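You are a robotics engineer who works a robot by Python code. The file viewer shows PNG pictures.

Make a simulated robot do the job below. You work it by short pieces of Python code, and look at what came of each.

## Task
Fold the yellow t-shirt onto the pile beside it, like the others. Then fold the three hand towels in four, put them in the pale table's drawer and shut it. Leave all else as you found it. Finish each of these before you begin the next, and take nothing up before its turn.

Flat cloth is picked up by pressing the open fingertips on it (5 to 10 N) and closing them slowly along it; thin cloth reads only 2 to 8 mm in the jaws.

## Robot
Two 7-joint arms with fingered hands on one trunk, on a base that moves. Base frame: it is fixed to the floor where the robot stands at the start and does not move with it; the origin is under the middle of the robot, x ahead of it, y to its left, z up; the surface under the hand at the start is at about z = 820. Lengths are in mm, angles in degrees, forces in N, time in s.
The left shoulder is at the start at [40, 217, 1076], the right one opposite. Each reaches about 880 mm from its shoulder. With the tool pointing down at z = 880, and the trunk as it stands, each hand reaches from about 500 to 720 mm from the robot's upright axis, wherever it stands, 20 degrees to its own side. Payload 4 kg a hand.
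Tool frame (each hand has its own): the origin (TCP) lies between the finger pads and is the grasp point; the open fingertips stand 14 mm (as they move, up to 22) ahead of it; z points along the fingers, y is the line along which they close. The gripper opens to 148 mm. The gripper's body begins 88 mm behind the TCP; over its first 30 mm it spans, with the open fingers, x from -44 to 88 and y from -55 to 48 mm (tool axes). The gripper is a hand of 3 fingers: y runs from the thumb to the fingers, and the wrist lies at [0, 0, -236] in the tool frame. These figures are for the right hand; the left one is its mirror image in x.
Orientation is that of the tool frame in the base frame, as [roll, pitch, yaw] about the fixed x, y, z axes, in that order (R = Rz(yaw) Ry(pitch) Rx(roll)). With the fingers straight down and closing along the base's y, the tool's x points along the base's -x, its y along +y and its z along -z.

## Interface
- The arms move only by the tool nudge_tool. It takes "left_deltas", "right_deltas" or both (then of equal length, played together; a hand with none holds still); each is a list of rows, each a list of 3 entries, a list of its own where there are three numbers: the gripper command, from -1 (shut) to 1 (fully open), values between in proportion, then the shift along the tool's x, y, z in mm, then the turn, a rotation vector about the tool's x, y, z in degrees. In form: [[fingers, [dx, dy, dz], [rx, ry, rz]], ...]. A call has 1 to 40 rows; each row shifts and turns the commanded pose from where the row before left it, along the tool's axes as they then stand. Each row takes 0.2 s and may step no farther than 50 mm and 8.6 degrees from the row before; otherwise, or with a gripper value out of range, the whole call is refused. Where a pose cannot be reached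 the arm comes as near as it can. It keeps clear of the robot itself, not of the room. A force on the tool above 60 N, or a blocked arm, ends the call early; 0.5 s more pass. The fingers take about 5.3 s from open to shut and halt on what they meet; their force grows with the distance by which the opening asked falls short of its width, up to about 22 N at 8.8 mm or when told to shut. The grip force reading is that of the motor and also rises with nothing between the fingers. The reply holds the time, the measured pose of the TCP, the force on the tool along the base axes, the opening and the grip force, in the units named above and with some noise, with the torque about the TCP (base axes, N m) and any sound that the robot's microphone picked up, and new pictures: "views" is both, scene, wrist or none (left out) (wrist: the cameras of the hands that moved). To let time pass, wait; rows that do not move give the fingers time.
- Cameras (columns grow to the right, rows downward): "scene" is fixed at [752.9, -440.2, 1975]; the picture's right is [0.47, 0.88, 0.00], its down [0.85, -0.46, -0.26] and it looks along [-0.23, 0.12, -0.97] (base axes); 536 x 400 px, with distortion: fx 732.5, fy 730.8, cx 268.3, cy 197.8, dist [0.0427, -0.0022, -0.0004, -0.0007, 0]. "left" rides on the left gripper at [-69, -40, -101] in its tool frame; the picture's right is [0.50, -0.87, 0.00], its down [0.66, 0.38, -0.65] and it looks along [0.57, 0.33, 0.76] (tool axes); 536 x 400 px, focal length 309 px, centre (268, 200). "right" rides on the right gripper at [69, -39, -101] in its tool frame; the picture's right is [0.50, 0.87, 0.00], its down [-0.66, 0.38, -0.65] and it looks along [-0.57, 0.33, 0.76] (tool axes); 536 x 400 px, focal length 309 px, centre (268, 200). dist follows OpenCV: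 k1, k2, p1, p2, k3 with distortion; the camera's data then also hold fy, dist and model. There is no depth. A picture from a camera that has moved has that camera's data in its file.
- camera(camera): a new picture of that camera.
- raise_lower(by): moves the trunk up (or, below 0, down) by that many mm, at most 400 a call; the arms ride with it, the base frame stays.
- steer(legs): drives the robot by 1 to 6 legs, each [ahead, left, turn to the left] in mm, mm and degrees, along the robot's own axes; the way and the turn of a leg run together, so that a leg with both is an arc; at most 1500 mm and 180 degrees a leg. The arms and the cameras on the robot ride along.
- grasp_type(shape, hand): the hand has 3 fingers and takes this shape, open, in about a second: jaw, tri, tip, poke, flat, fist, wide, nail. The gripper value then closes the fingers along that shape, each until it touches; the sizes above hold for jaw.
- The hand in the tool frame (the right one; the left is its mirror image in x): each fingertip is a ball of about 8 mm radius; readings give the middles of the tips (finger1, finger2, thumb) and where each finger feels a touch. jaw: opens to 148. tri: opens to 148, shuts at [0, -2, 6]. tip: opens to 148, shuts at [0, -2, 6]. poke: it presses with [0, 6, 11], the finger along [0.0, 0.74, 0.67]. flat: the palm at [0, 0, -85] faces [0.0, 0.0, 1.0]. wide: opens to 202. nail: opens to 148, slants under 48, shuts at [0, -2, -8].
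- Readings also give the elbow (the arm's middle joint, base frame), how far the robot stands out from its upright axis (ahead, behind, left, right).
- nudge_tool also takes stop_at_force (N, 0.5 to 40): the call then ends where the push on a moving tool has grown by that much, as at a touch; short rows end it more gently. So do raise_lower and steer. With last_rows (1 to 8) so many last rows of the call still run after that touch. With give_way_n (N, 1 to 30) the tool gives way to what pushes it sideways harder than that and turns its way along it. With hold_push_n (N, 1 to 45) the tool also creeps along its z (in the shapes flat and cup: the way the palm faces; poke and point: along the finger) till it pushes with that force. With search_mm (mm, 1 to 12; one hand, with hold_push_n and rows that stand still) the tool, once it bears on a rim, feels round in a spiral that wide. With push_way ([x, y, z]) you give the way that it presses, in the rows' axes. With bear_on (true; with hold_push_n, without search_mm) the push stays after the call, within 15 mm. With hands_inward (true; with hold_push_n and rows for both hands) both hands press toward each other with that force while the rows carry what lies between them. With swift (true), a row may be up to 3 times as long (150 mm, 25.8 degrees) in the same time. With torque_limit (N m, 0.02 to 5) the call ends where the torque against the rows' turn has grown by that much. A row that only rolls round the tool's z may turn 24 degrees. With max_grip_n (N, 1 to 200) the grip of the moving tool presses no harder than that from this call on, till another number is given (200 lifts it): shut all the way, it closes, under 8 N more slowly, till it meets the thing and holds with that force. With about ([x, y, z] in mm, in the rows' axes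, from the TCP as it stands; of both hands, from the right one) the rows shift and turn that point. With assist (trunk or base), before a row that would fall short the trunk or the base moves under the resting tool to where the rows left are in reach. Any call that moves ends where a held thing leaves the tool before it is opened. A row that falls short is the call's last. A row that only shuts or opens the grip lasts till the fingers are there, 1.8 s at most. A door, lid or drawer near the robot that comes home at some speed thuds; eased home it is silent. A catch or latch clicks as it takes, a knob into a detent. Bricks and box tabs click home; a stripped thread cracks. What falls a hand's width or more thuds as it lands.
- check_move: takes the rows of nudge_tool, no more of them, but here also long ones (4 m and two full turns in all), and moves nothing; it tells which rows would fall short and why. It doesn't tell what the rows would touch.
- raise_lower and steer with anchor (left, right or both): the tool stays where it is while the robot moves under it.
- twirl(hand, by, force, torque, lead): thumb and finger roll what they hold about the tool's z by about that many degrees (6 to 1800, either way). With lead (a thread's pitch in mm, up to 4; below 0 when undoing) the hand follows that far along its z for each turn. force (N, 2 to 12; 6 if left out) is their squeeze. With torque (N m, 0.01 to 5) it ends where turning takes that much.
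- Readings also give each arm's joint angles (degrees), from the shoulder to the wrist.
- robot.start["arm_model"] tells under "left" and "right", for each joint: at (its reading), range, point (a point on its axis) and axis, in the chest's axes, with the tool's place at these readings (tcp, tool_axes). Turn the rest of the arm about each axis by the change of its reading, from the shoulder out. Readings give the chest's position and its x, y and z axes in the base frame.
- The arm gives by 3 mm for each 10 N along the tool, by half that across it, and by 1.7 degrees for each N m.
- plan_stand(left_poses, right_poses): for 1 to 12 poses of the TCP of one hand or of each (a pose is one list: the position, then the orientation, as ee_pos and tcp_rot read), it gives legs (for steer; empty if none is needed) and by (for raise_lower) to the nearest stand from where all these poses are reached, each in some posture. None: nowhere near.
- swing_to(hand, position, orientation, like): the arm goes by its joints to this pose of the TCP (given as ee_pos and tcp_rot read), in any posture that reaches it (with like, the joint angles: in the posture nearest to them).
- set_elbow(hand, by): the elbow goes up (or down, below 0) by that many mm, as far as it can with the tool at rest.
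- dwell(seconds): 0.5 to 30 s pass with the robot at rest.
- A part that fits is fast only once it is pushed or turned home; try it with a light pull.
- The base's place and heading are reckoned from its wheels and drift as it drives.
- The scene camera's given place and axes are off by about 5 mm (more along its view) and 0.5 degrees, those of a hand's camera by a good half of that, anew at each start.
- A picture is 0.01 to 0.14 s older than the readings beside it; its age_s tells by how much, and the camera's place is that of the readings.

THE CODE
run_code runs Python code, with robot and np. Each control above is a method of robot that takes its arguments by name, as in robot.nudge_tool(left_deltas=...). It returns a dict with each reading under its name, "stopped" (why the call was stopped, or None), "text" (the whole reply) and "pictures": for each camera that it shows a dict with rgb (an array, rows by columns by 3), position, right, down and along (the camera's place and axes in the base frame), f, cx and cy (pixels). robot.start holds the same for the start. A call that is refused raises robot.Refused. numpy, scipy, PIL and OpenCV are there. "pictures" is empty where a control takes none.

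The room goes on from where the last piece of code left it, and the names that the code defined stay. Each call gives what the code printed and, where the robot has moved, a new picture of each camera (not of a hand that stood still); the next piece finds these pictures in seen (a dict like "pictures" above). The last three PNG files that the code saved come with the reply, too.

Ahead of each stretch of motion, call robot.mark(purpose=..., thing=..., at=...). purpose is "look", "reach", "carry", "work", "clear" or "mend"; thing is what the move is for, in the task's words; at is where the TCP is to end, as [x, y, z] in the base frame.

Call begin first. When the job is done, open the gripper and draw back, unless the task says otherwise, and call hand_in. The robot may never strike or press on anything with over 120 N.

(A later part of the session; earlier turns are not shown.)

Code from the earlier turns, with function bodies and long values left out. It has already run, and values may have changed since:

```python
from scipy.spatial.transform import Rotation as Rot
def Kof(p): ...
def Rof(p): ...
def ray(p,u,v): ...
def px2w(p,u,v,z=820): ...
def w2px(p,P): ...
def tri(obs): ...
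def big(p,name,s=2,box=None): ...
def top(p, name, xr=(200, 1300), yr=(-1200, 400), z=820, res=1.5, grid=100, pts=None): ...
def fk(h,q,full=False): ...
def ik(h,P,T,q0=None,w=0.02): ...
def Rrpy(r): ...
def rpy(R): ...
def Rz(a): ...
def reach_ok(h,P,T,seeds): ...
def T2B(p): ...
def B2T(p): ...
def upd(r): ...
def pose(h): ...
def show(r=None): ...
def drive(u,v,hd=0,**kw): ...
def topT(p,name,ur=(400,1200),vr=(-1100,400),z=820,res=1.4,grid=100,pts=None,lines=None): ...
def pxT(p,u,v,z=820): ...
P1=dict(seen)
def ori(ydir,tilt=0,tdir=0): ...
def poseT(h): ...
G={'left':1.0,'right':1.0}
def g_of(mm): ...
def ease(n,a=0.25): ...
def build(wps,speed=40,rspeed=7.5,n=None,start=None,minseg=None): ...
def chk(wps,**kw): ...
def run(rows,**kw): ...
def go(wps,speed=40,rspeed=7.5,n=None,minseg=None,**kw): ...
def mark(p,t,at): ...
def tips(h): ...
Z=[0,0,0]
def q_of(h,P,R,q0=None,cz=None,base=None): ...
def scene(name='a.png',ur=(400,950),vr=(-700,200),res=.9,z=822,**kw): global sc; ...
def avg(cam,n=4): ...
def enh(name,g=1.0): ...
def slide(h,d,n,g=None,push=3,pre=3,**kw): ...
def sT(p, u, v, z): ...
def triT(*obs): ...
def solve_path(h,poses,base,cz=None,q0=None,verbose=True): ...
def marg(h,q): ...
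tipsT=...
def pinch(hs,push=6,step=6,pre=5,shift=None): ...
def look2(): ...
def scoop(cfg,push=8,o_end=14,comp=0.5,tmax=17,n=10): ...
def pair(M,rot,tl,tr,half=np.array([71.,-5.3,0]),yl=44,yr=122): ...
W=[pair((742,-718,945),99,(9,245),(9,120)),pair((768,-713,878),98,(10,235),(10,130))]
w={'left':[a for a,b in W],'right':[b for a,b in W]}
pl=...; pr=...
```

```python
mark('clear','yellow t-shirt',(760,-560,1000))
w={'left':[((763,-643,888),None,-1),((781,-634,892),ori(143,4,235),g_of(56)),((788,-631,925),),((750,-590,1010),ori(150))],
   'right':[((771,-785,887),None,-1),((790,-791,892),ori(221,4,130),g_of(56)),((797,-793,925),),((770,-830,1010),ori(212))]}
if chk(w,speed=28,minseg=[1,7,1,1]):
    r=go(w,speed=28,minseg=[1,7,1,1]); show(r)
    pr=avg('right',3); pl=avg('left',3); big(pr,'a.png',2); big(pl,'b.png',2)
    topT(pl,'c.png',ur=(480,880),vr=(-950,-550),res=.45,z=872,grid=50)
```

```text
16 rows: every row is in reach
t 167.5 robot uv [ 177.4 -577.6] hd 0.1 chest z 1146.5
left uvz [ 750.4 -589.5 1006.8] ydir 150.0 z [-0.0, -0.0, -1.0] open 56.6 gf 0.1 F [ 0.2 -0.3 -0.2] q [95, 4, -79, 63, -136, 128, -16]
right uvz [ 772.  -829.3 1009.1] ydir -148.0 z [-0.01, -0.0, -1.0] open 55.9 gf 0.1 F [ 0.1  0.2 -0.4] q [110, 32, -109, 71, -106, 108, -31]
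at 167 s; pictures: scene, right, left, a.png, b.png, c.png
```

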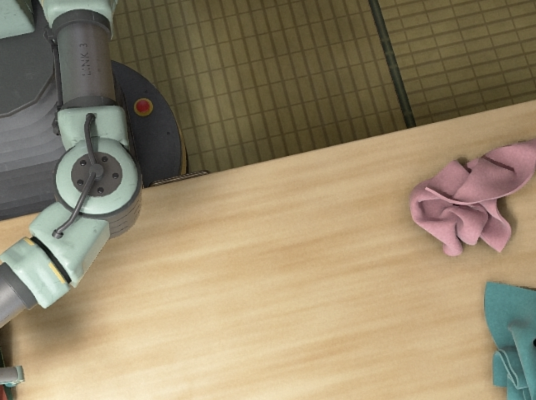

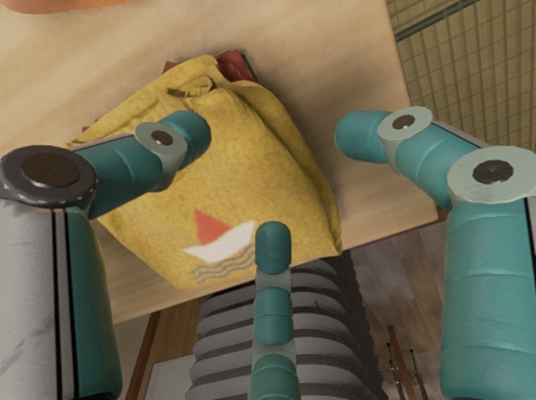

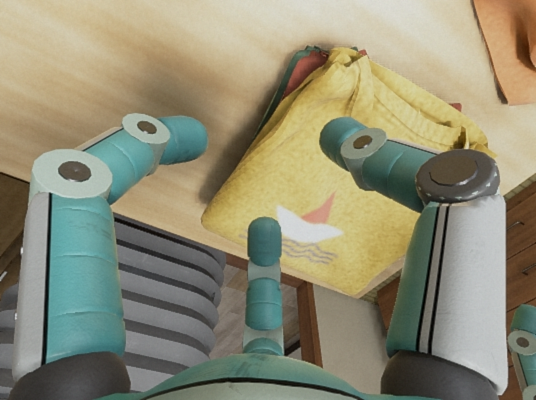

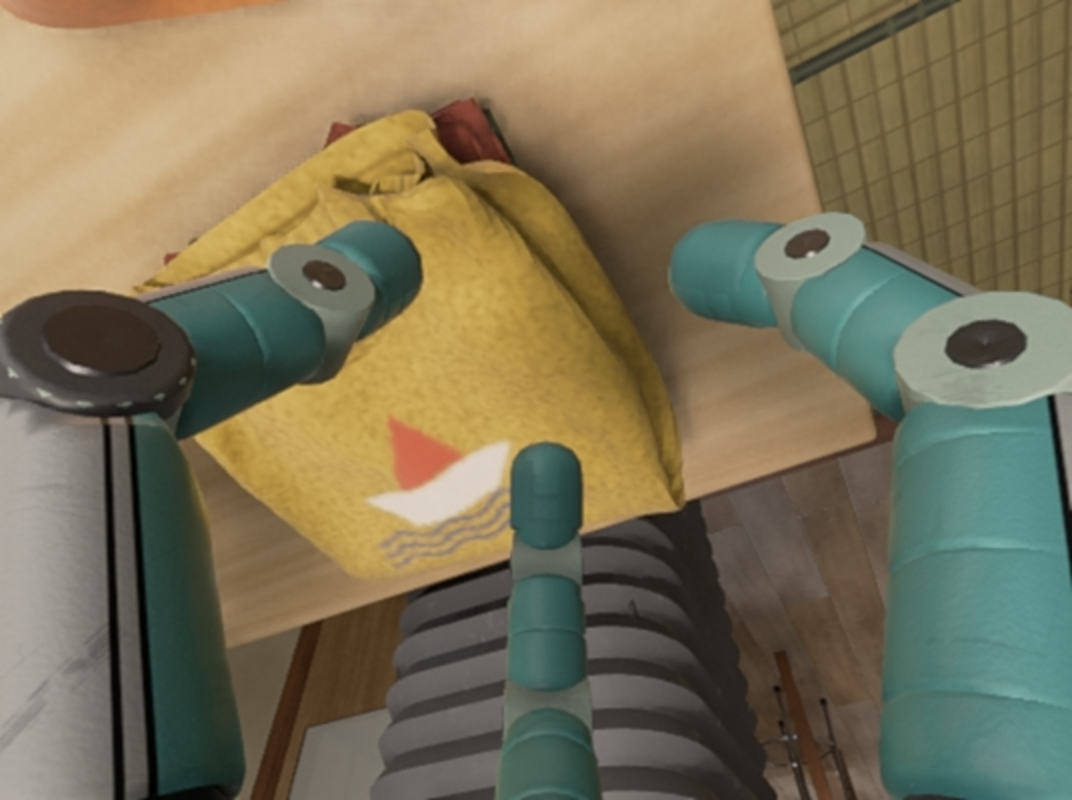

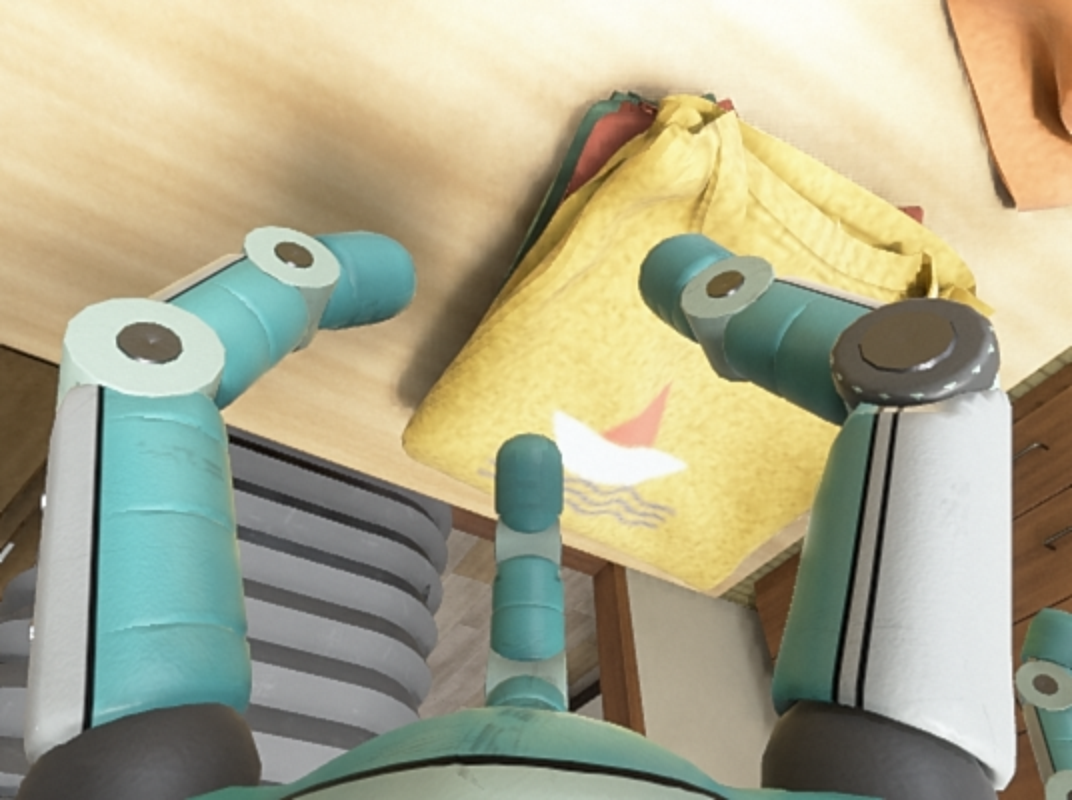

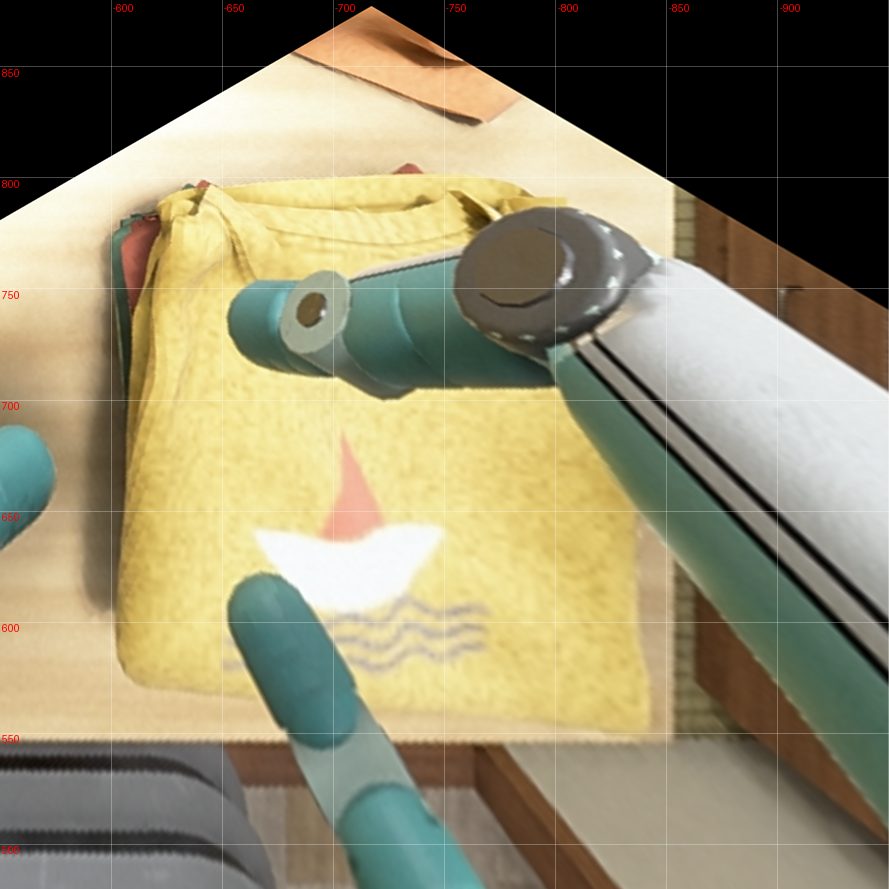

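```python
for n,a,b in [('sail tip',(390,418),(670,381)),('boat L',(366,499),(553,411)),('boat R',(510,442),(687,466)),('fold R',(683,505),(715,596)),('fold L',(360,576),(403,440)),('collar tip R',(333,179),(866,246)),('sail baseL',(398,490),(604,434)),('shoulder R',(412,153),(925,253))]:
    print(n,triT((pr,a[0]/2,a[1]/2),(pl,b[0]/2,b[1]/2)))
topT(pr,'a.png',ur=(480,880),vr=(-950,-550),res=.45,z=880,grid=50)
big(pr,'b.png',4.5,(60,30,300,170)); enh('b.png'); big(pl,'c.png',4.5,(260,20,500,170)); enh('c.png')
```

```text
sail tip (array([ 687.1, -701.3,  876.3]), np.float64(0.9))
boat L (array([ 648.8, -658. ,  884.8]), np.float64(0.6))
boat R (array([ 643.4, -747.1,  876.4]), np.float64(1.2))
fold R (array([ 578.5, -816.5,  900.2]), np.float64(0.7))
fold L (array([ 587.8, -603.4,  881. ]), np.float64(1.9))
collar tip R (array([ 786.4, -744.9,  850.3]), np.float64(5.8))
sail baseL (array([ 653. , -684.2,  891.6]), np.float64(1.0))
shoulder R (array([ 787.5, -778.7,  843.7]), np.float64(4.1))
at 167 s; pictures: a.png, b.png, c.png
```

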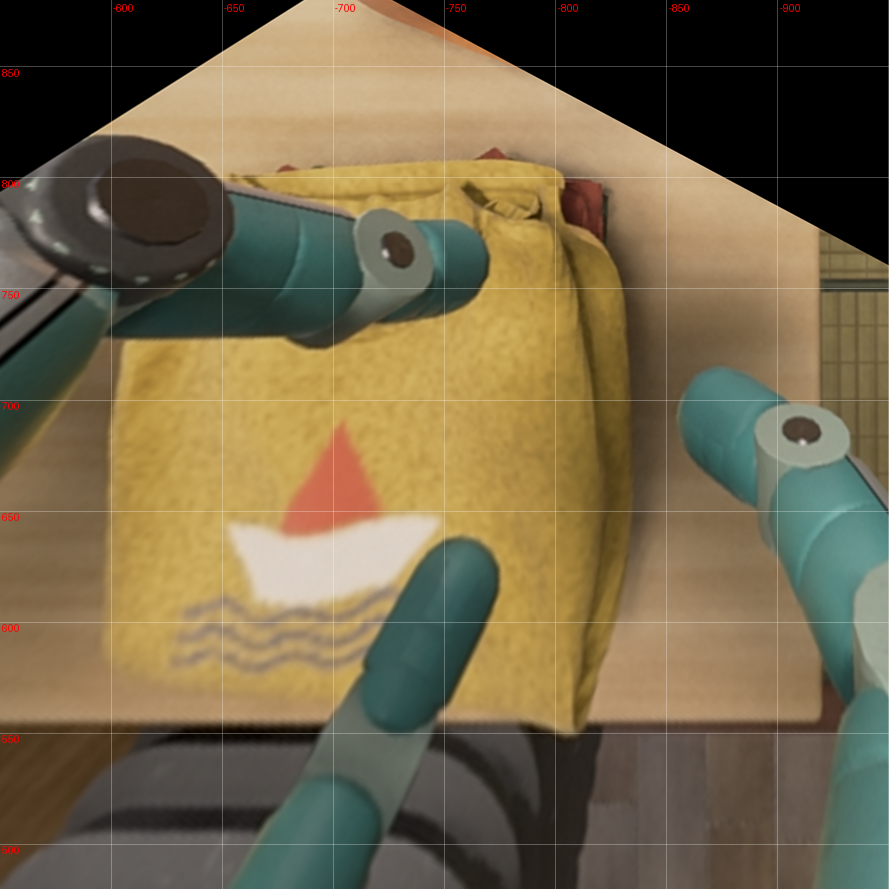

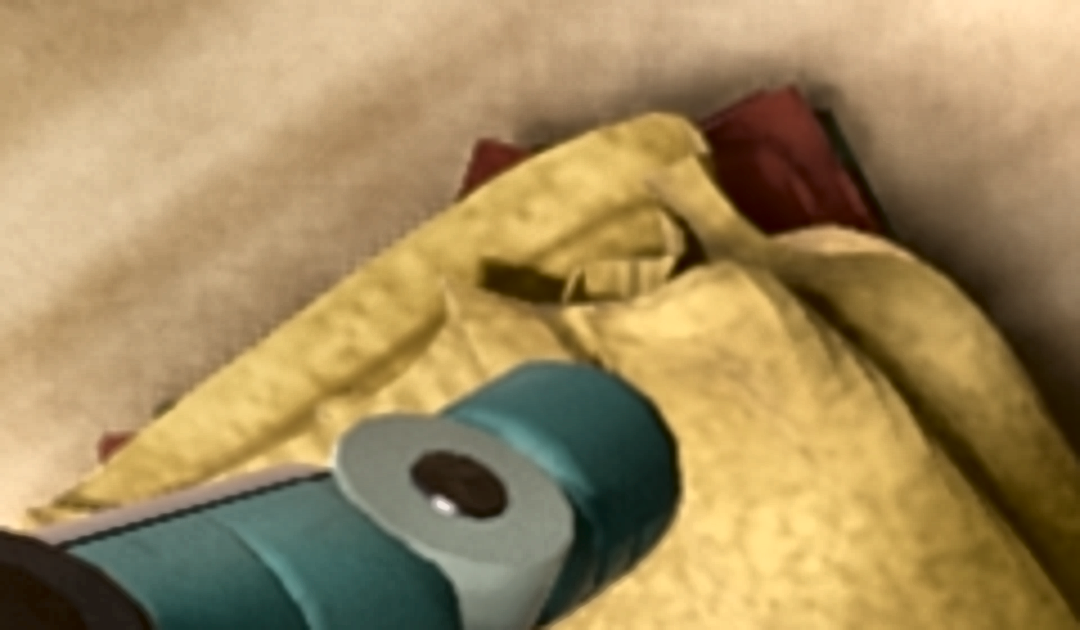

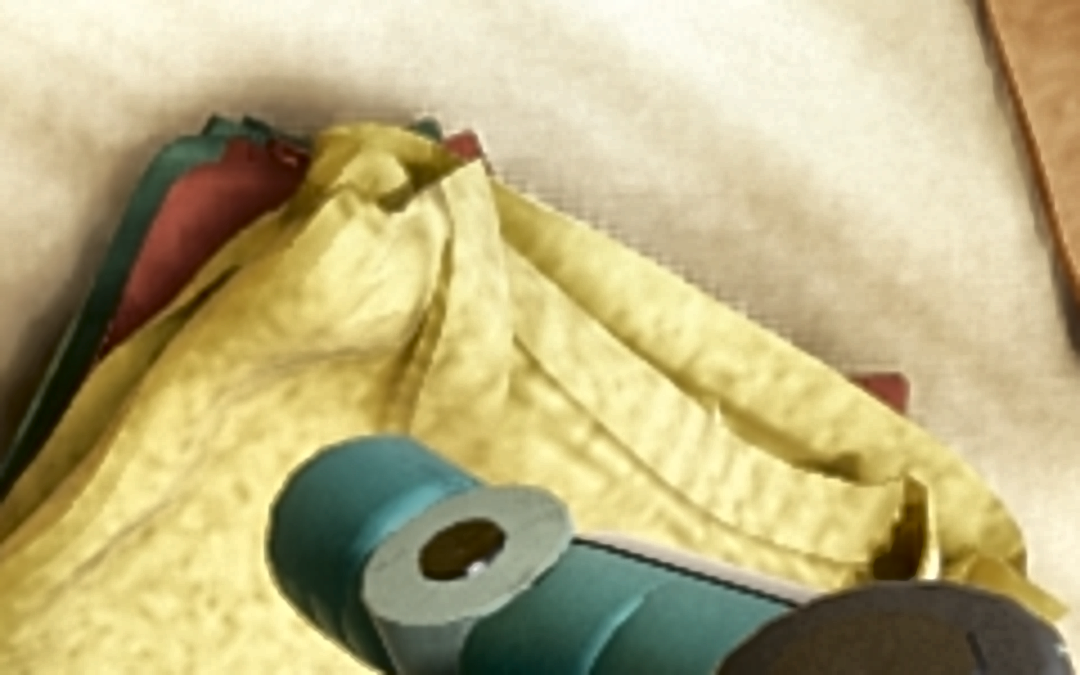

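```python
mark('work','yellow t-shirt',(765,-648,878))
w={'left':[((764,-650,935),ori(145),g_of(30)),((764,-650,892),)],
   'right':[((768,-782,935),ori(217),g_of(30)),((768,-782,892),)]}
if chk(w,speed=26):
    r=go(w,speed=26)
    rows={}
    for h,d in (('left',(2,14,0)),('right',(2,-14,0))):
        P,R=poseT(h); rows[h]=[[G[h],Z,Z]]*7+[[G[h],(R.T@np.array(d)/4).tolist(),Z]]*4
    r=run(rows,hold_push_n=4); show(r)
```

```text
7 rows: every row is in reach
t 172.3 robot uv [ 177.4 -577.6] hd 0.1 chest z 1146.5
left uvz [ 766.1 -636.3  885.3] ydir 145.3 z [0.0, -0.0, -1.0] open 30.6 gf 0.0 F [-0.7 -1.8  2.1] q [84, -5, -82, 50, -138, 113, -17]
right uvz [ 769.3 -796.2  884.1] ydir -142.9 z [0.0, -0.0, -1.0] open 30.6 gf 0.0 F [0.2 0.8 0.8] q [96, 31, -107, 76, -110, 94, -22]
at 172 s; pictures: scene, right, left
```

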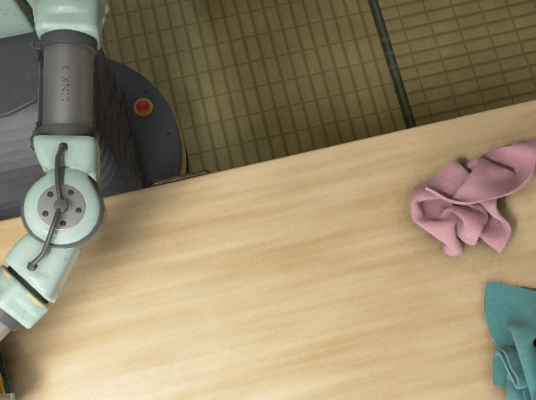

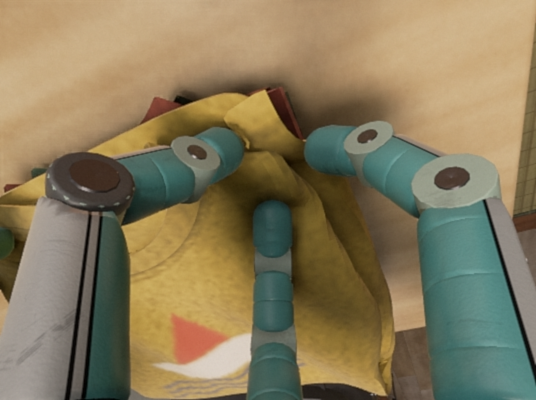

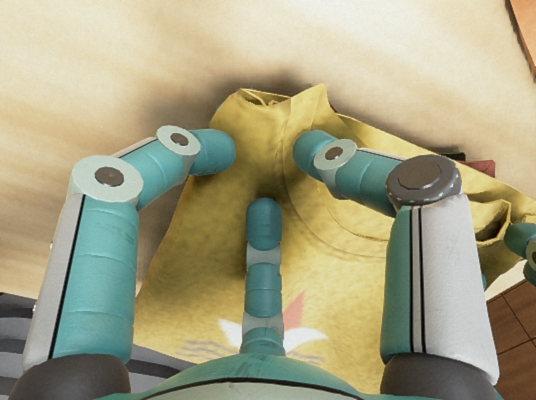

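```python
mark('work','yellow t-shirt',(610,-645,888))
w={'left':[((762,-637,912),None,g_of(50)),((680,-641,935),ori(168)),((612,-645,925),ori(180)),((610,-645,896),)],
   'right':[((765,-795,912),None,g_of(50)),((680,-791,935),ori(194)),((613,-786,925),ori(180)),((611,-786,896),)]}
if chk(w,speed=26):
    r=go(w,speed=26)
    r=run({h:[[G[h],Z,Z]]*8 for h in('left','right')},hold_push_n=6); show(r)
```

```text
10 rows: every row is in reach
t 178.8 robot uv [ 177.4 -577.6] hd 0.1 chest z 1146.1
left uvz [ 610.2 -643.7  886.1] ydir 179.8 z [0.0, 0.0, -1.0] open 49.0 gf 0.0 F [0.5 0.4 2.6] q [79, 4, -81, 96, -143, 124, 47]
right uvz [ 612.  -786.4  884.9] ydir -180.0 z [-0.01, -0.0, -1.0] open 49.5 gf 0.0 F [-0.6  0.4  2.4] q [95, 46, -102, 118, -120, 97, 42]
at 179 s; pictures: scene, right, left
```

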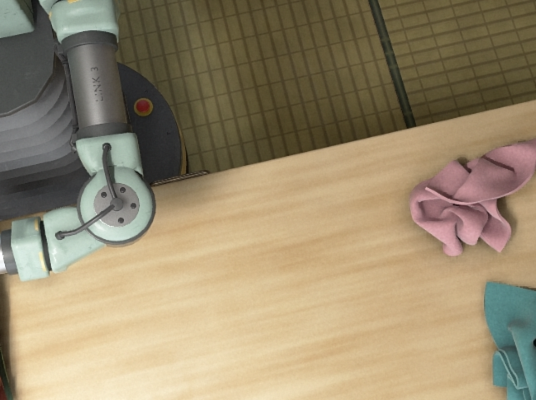

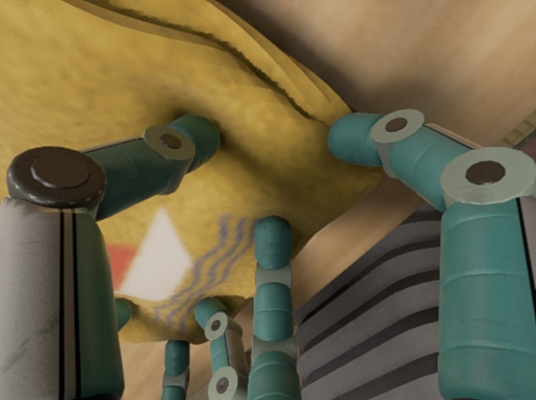

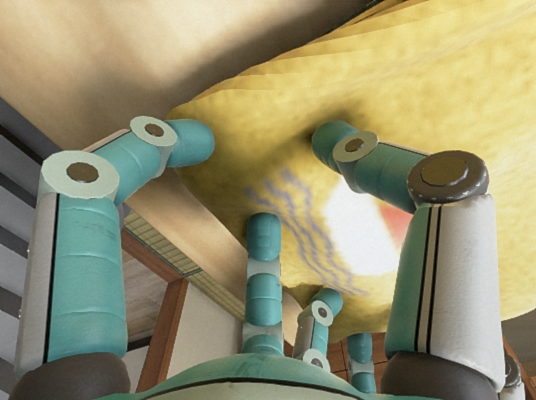

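```python
mark('clear','yellow t-shirt',(720,-830,1030))
w={'left':[((610,-643,925),),((700,-540,1030),ori(180))],
   'right':[((612,-786,925),),((730,-830,1030),ori(180))]}
if chk(w,speed=32):
    r=go(w,speed=32); show(r)
    pr=avg('right',3); pl=avg('left',3); big(pr,'a.png',2); big(pl,'b.png',2)
    topT(pl,'c.png',ur=(480,880),vr=(-950,-550),res=.45,z=876,grid=50)
```

```text
8 rows: every row is in reach
t 182.1 robot uv [ 177.4 -577.6] hd 0.1 chest z 1147.3
left uvz [ 700.  -539.5 1028.5] ydir 179.8 z [-0.0, 0.0, -1.0] open 50.6 gf 0.1 F [ 0.1 -0.6  0.5] q [97, 15, -79, 84, -132, 130, 23]
right uvz [ 728.2 -829.  1030.3] ydir 179.9 z [0.0, -0.0, -1.0] open 49.0 gf 0.1 F [-0.5  0.6  0. ] q [112, 39, -104, 84, -110, 111, 8]
at 182 s; pictures: scene, right, left, a.png, b.png, c.png
```

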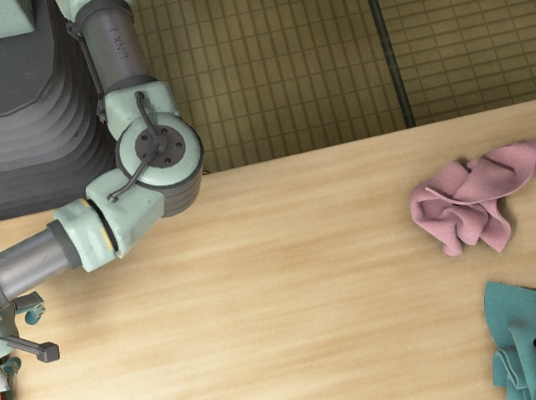

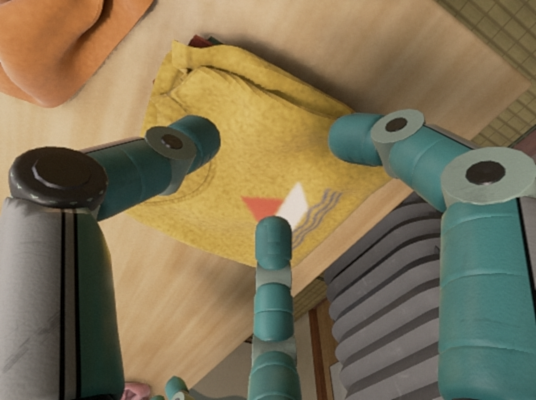

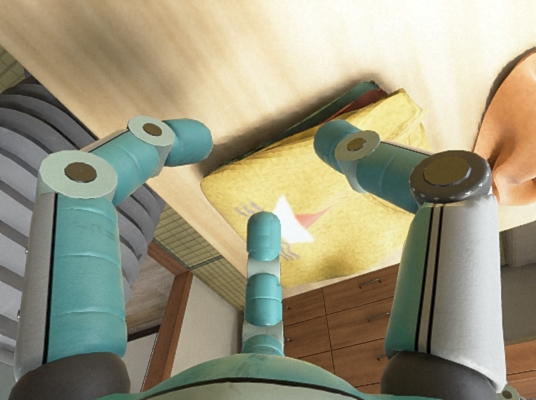

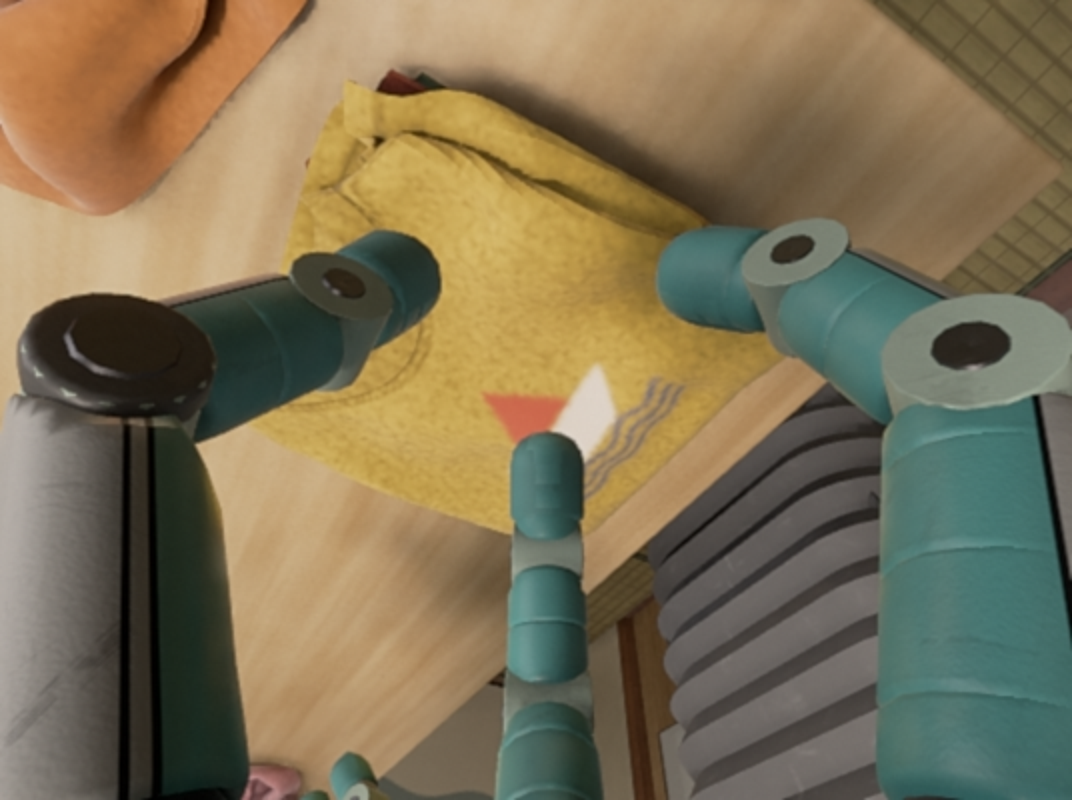

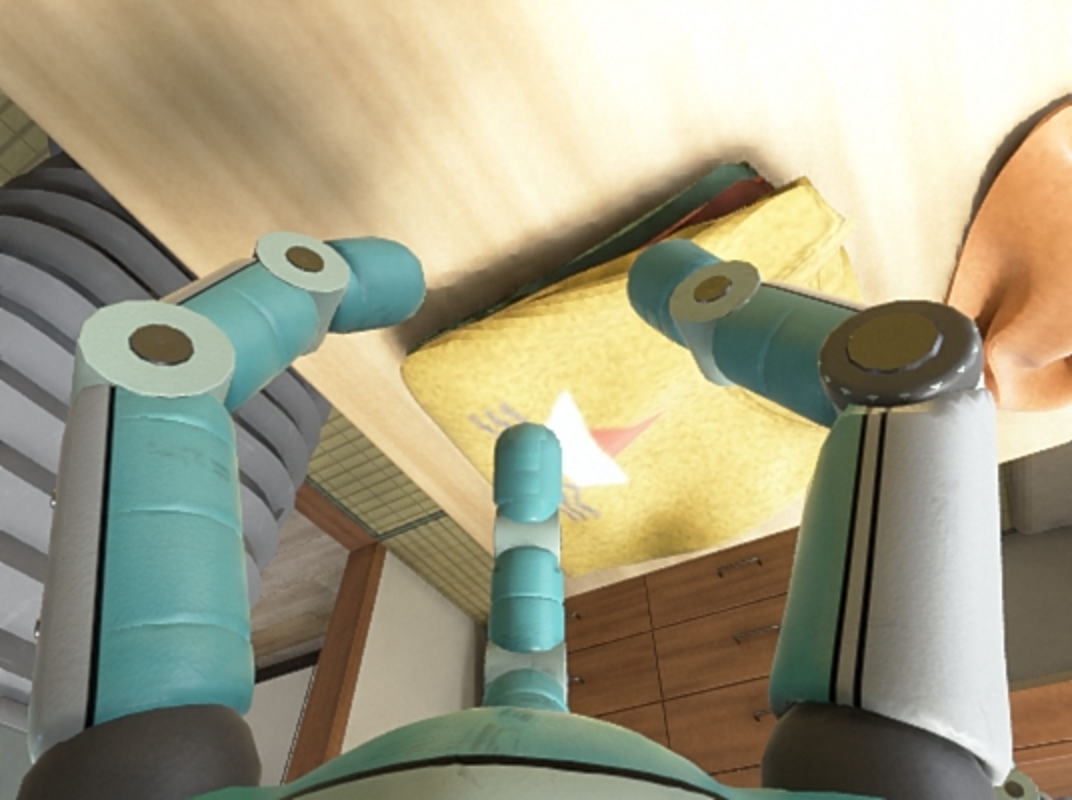

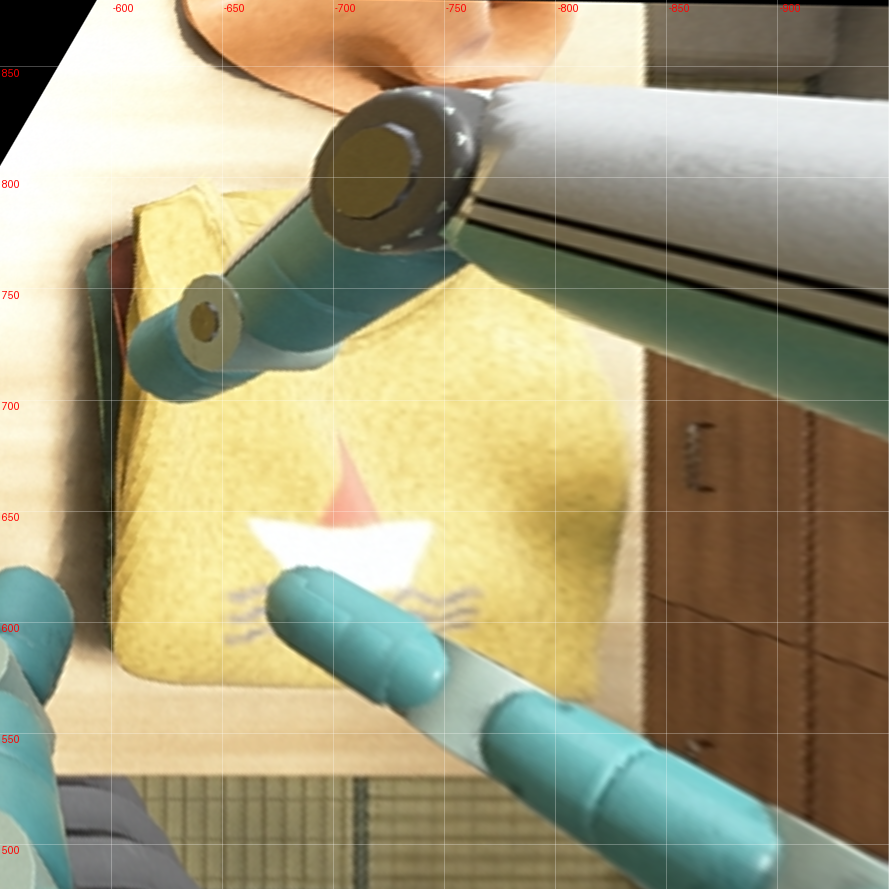

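```python
PS=dict(right=pr,left=pl)
print('sail',triT((pr,483/2,394/2),(pl,667/2,410/2)),'boatR',triT((pr,598/2,364/2),(pl,626/2,481/2)))
print('orange corner',triT((P1['right'],305/2.4,600/2.4),(pr,309/2,0)))
mark('reach','orange hand towel',(848,-812,840))
w={'right':[((820,-815,985),ori(80),g_of(40))]}
if chk(w,speed=25,rspeed=7):
    r=go(w,speed=25,rspeed=7); show(r)
    pr=avg('right',3); big(pr,'a.png',2.2)
    topT(pr,'b.png',ur=(750,1170),vr=(-980,-600),res=.45,z=826,grid=50)
```

```text
sail (array([ 687.4, -699.9,  879.4]), np.float64(1.0)) boatR (array([ 643. , -745.1,  875.5]), np.float64(0.5))
orange corner (array([ 829.8, -814. ,  826.9]), np.float64(0.9))
18 rows: every row is in reach
t 186.9 robot uv [ 177.4 -577.6] hd 0.1 chest z 1147.3
left uvz [ 700.1 -539.3 1028.5] ydir 179.8 z [-0.0, 0.0, -1.0] open 50.6 gf 0.0 F [ 0.3 -0.4 -0.1] q [97, 15, -79, 84, -132, 130, 23]
right uvz [ 821.1 -815.6  984.3] ydir 80.1 z [-0.0, 0.01, -1.0] open 39.6 gf 0.1 F [-0.4 -0.   0.5] q [100, 25, -97, 53, -118, 113, 91]
at 187 s; pictures: scene, right, a.png, b.png
```

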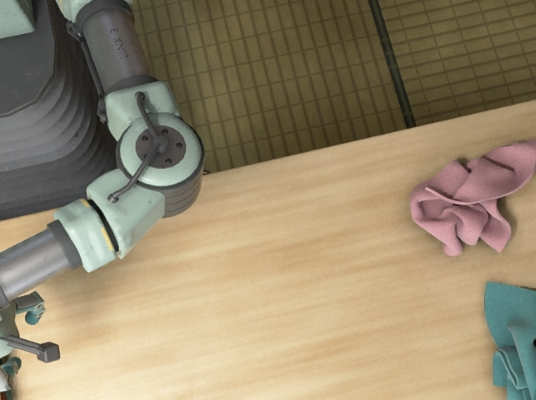

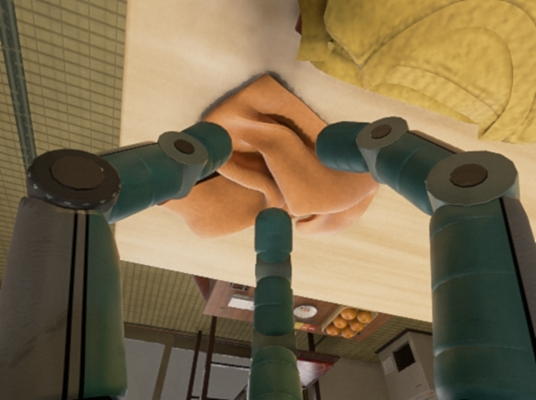

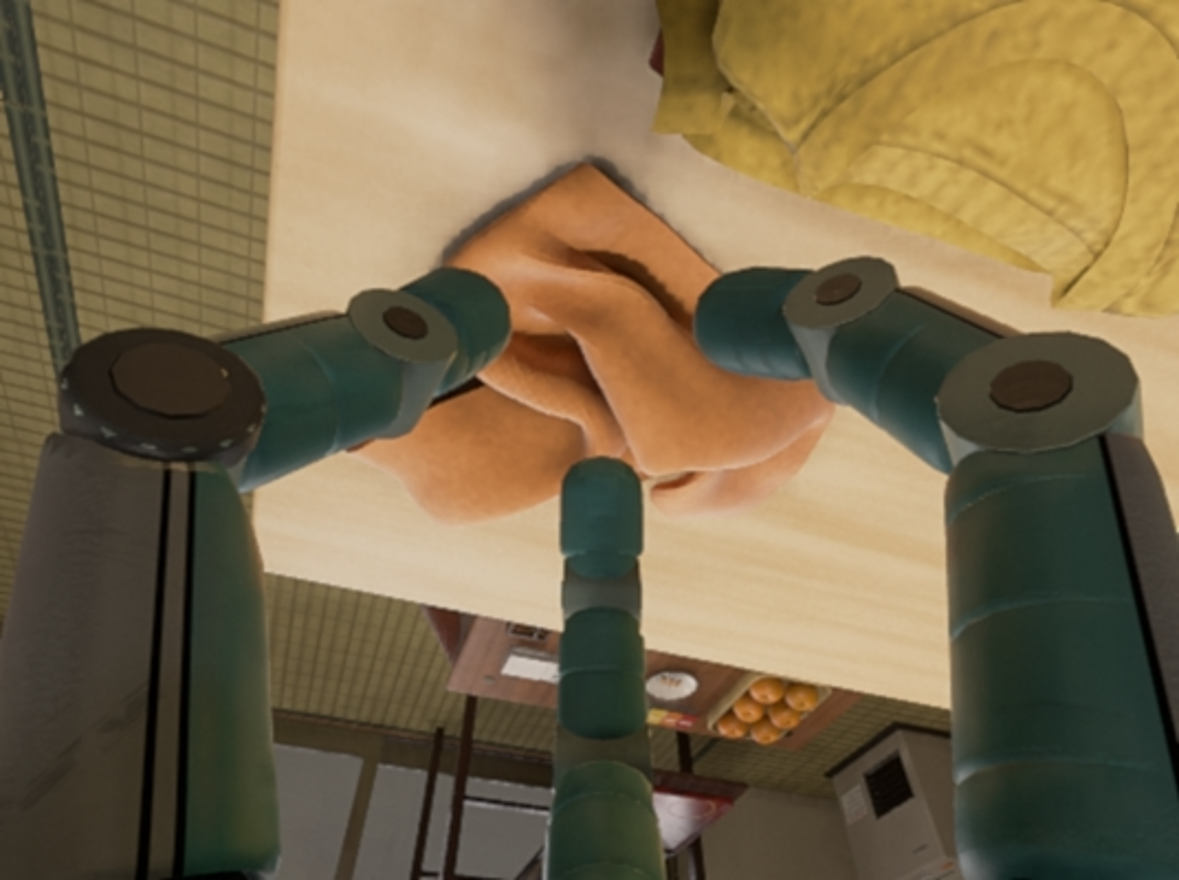

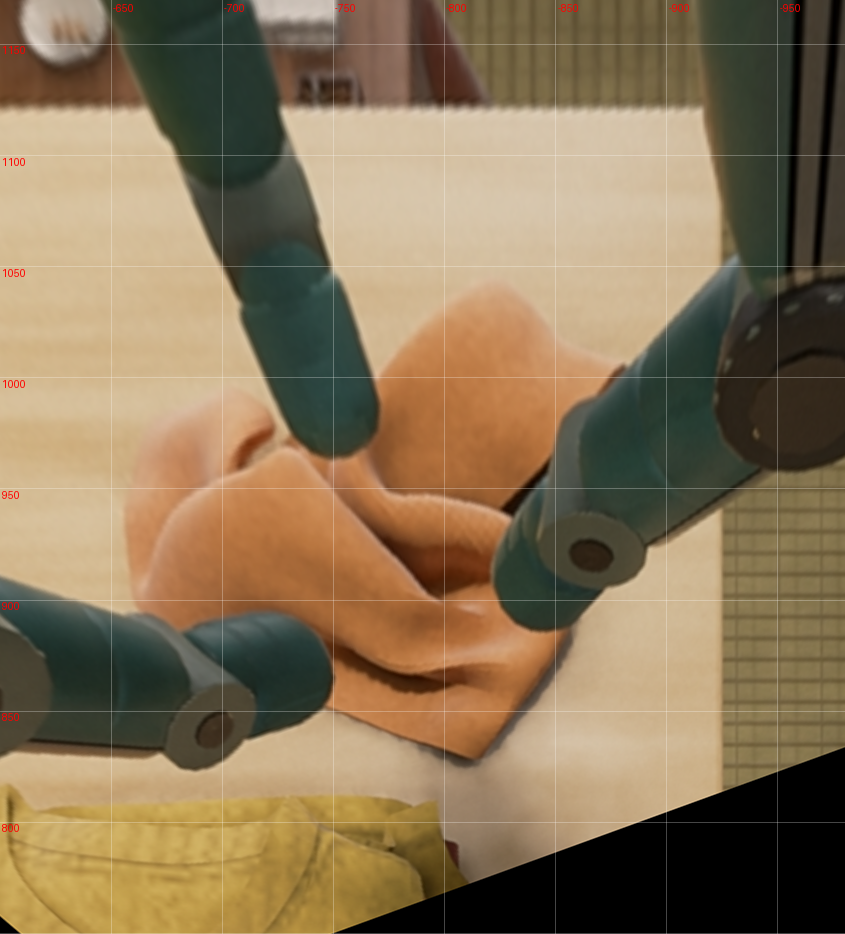

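```python
w={'right':[((839,-812,915),ori(47),g_of(40)),((839,-812,848),)]}
if chk(w,speed=22,rspeed=7):
    r=go(w,speed=22,rspeed=7); show(r)
    pr=avg('right',2)
    topT(pr,'b.png',ur=(780,920),vr=(-880,-740),res=.2,z=826,grid=20,pts=tipsT('right'))
```

```text
10 rows: every row is in reach
t 189.4 robot uv [ 177.4 -577.6] hd 0.1 chest z 1147.4
left uvz [ 699.9 -539.2 1028.5] ydir 179.8 z [-0.0, 0.0, -1.0] open 50.6 gf 0.2 F [-0.1 -0.2  0.1] q [97, 15, -79, 84, -132, 130, 23]
right uvz [ 838.7 -811.7  847.8] ydir 47.0 z [0.0, -0.0, -1.0] open 39.6 gf 0.1 F [-0.1 -0.3  1. ] q [85, 21, -92, 44, -122, 101, 126]
at 189 s; pictures: scene, right, b.png
```

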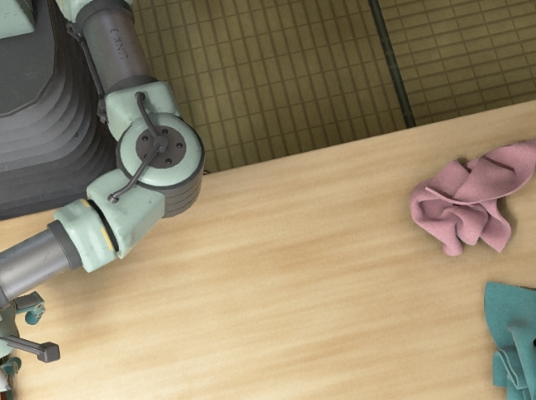

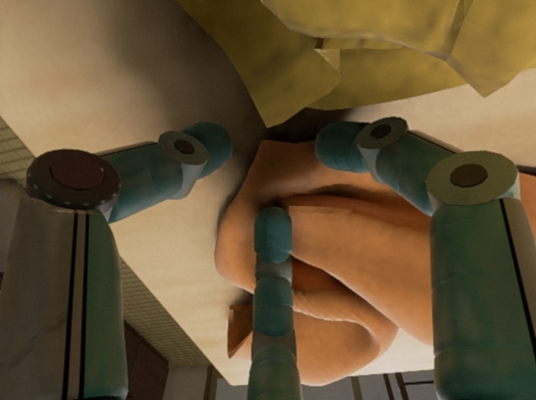

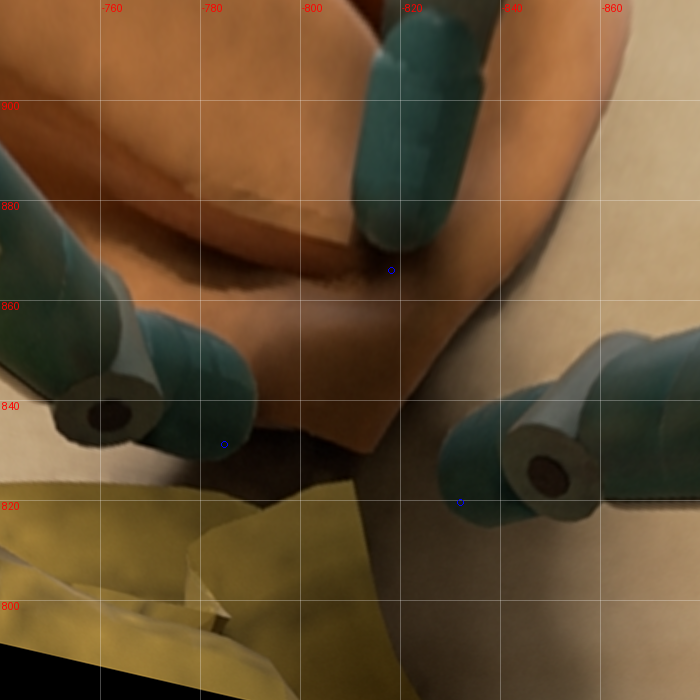

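```python
def scoop(cfg,push=7,o_end=14,comp=0.0,tmax=12,n=None,pre=6,shift=None):
    """cfg: hand->(ydir, tilt0, inner azimuth); presses down from just above, then closes"""
    rows={}
    om=max((G[h]+1)*74 for h in cfg); n=n or int(np.ceil((om-o_end)/4.6))
    for h,(yd,t0,az) in cfg.items():
        P,Rn=poseT(h); o0=(G[h]+1)*74; r0=o0/2.0+9.5; R=ori(yd,t0,az)
        d=np.array((shift or {}).get(h,(0,0,0)),float)
        rr=[[G[h],(Rn.T@d).tolist(),np.degrees(Rot.from_matrix(Rn.T@R).as_rotvec()).tolist()]]+[[G[h],Z,Z]]*(pre-1)
        e=np.array([np.cos(np.radians(az)),np.sin(np.radians(az)),0]); rp=r0
        for o in np.linspace(o0,o_end,n+1)[1:]:
            r1=o/2.0+9.5
            t=min(tmax,np.degrees(np.arcsin(min(.9,r0*np.sin(np.radians(t0))/r1))))
            R1=ori(yd,t,az)
            rr.append([g_of(o),(R.T@(e*(rp-r1)*comp)).tolist(),np.degrees(Rot.from_matrix(R.T@R1).as_rotvec()).tolist()]); R=R1; rp=r1
        rows[h]=rr+[[-1,Z,Z]]*3
    return run(rows,hold_push_n=push)
mark('work','orange hand towel',(839,-812,835))
r=scoop({'right':(47,4,347)},shift={'right':(0,0,-5)}); show(r); print(tips('right'))
big(avg('right',2),'b.png',2.4,(90,10,450,310))
```

```text
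t 192.9 robot uv [ 177.3 -577.5] hd 0.1 chest z 1147.4
left uvz [ 699.8 -539.  1028.6] ydir 179.8 z [-0.0, 0.0, -1.0] open 50.6 gf 0.1 F [ 0.1 -0.4  0.3] q [97, 15, -79, 84, -132, 130, 23]
right uvz [ 839.1 -811.7  834.9] ydir 47.2 z [0.13, -0.03, -0.99] open 19.1 gf 21.8 F [-0.4 -0.2  6.9] q [83, 26, -90, 58, -127, 94, 138]
[[  9.3   4.9   2.2]
 [ -9.9   4.4   2.5]
 [  0.4 -10.5   3.2]]
at 193 s; pictures: scene, right, b.png
```

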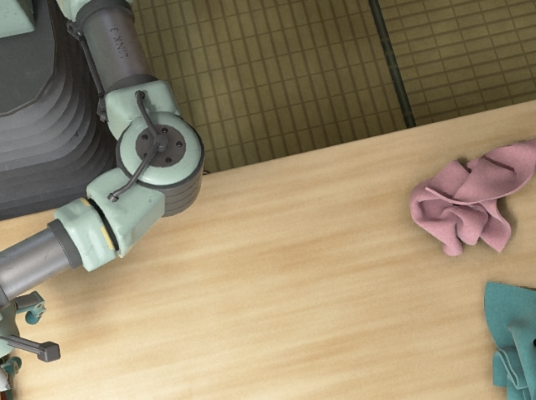

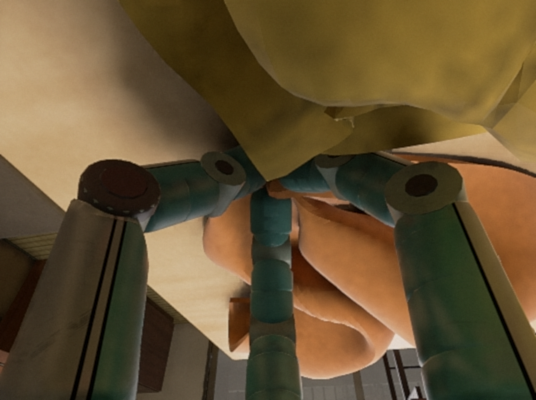

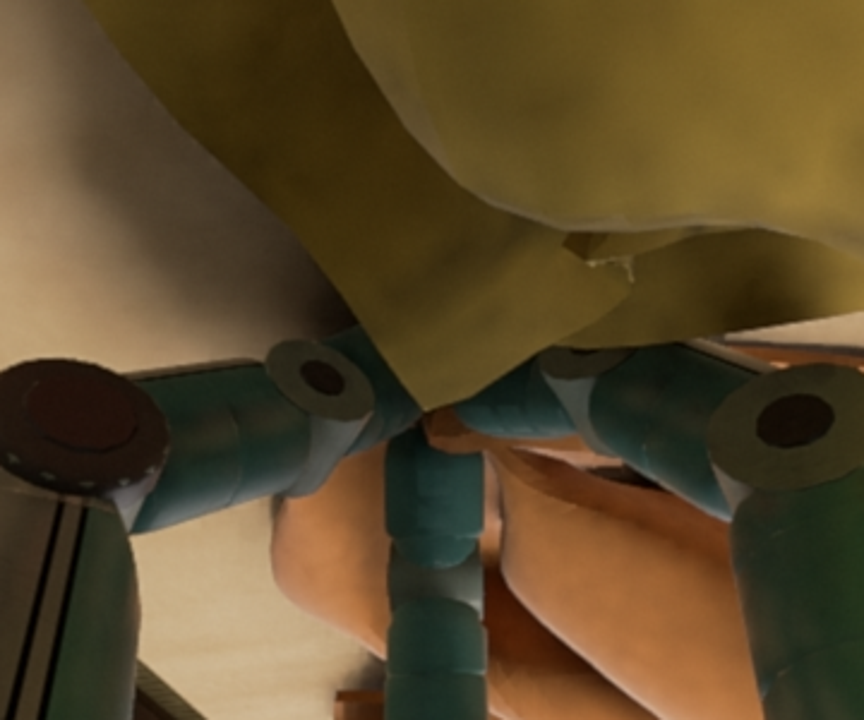

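```python
mark('carry','orange hand towel',(880,-740,1220))
w={'right':[((846,-812,880),ori(47,10,347)),((880,-800,1020),ori(47,22,350)),((890,-760,1220),ori(50,35,0))],
   'left':[((700,-525,1035),ori(190)),((715,-480,1070),ori(215)),((740,-400,1130),ori(235))]}
if chk(w,speed=30,rspeed=6):
    r=go(w,speed=30,rspeed=6); show(r)
    pr=avg('right',2); pl=avg('left',2); big(pr,'a.png',2); big(pl,'b.png',2)
```

```text
16 rows: every row is in reach
t 197.3 robot uv [ 177.4 -577.6] hd 0.1 chest z 1146.3
left uvz [ 739.4 -399.2 1129.9] ydir -124.9 z [0.01, -0.0, -1.0] open 50.6 gf 0.1 F [ 0.5 -0.3 -0.2] q [110, 26, -83, 71, -133, 141, 48]
right uvz [ 891.4 -760.2 1216.2] ydir 55.3 z [0.57, -0.0, -0.82] open 18.2 gf 21.7 F [ 1.7 -0.9 -0.3] q [115, 21, -86, 56, -130, 103, 133]
at 198 s; pictures: scene, right, left, a.png, b.png
```

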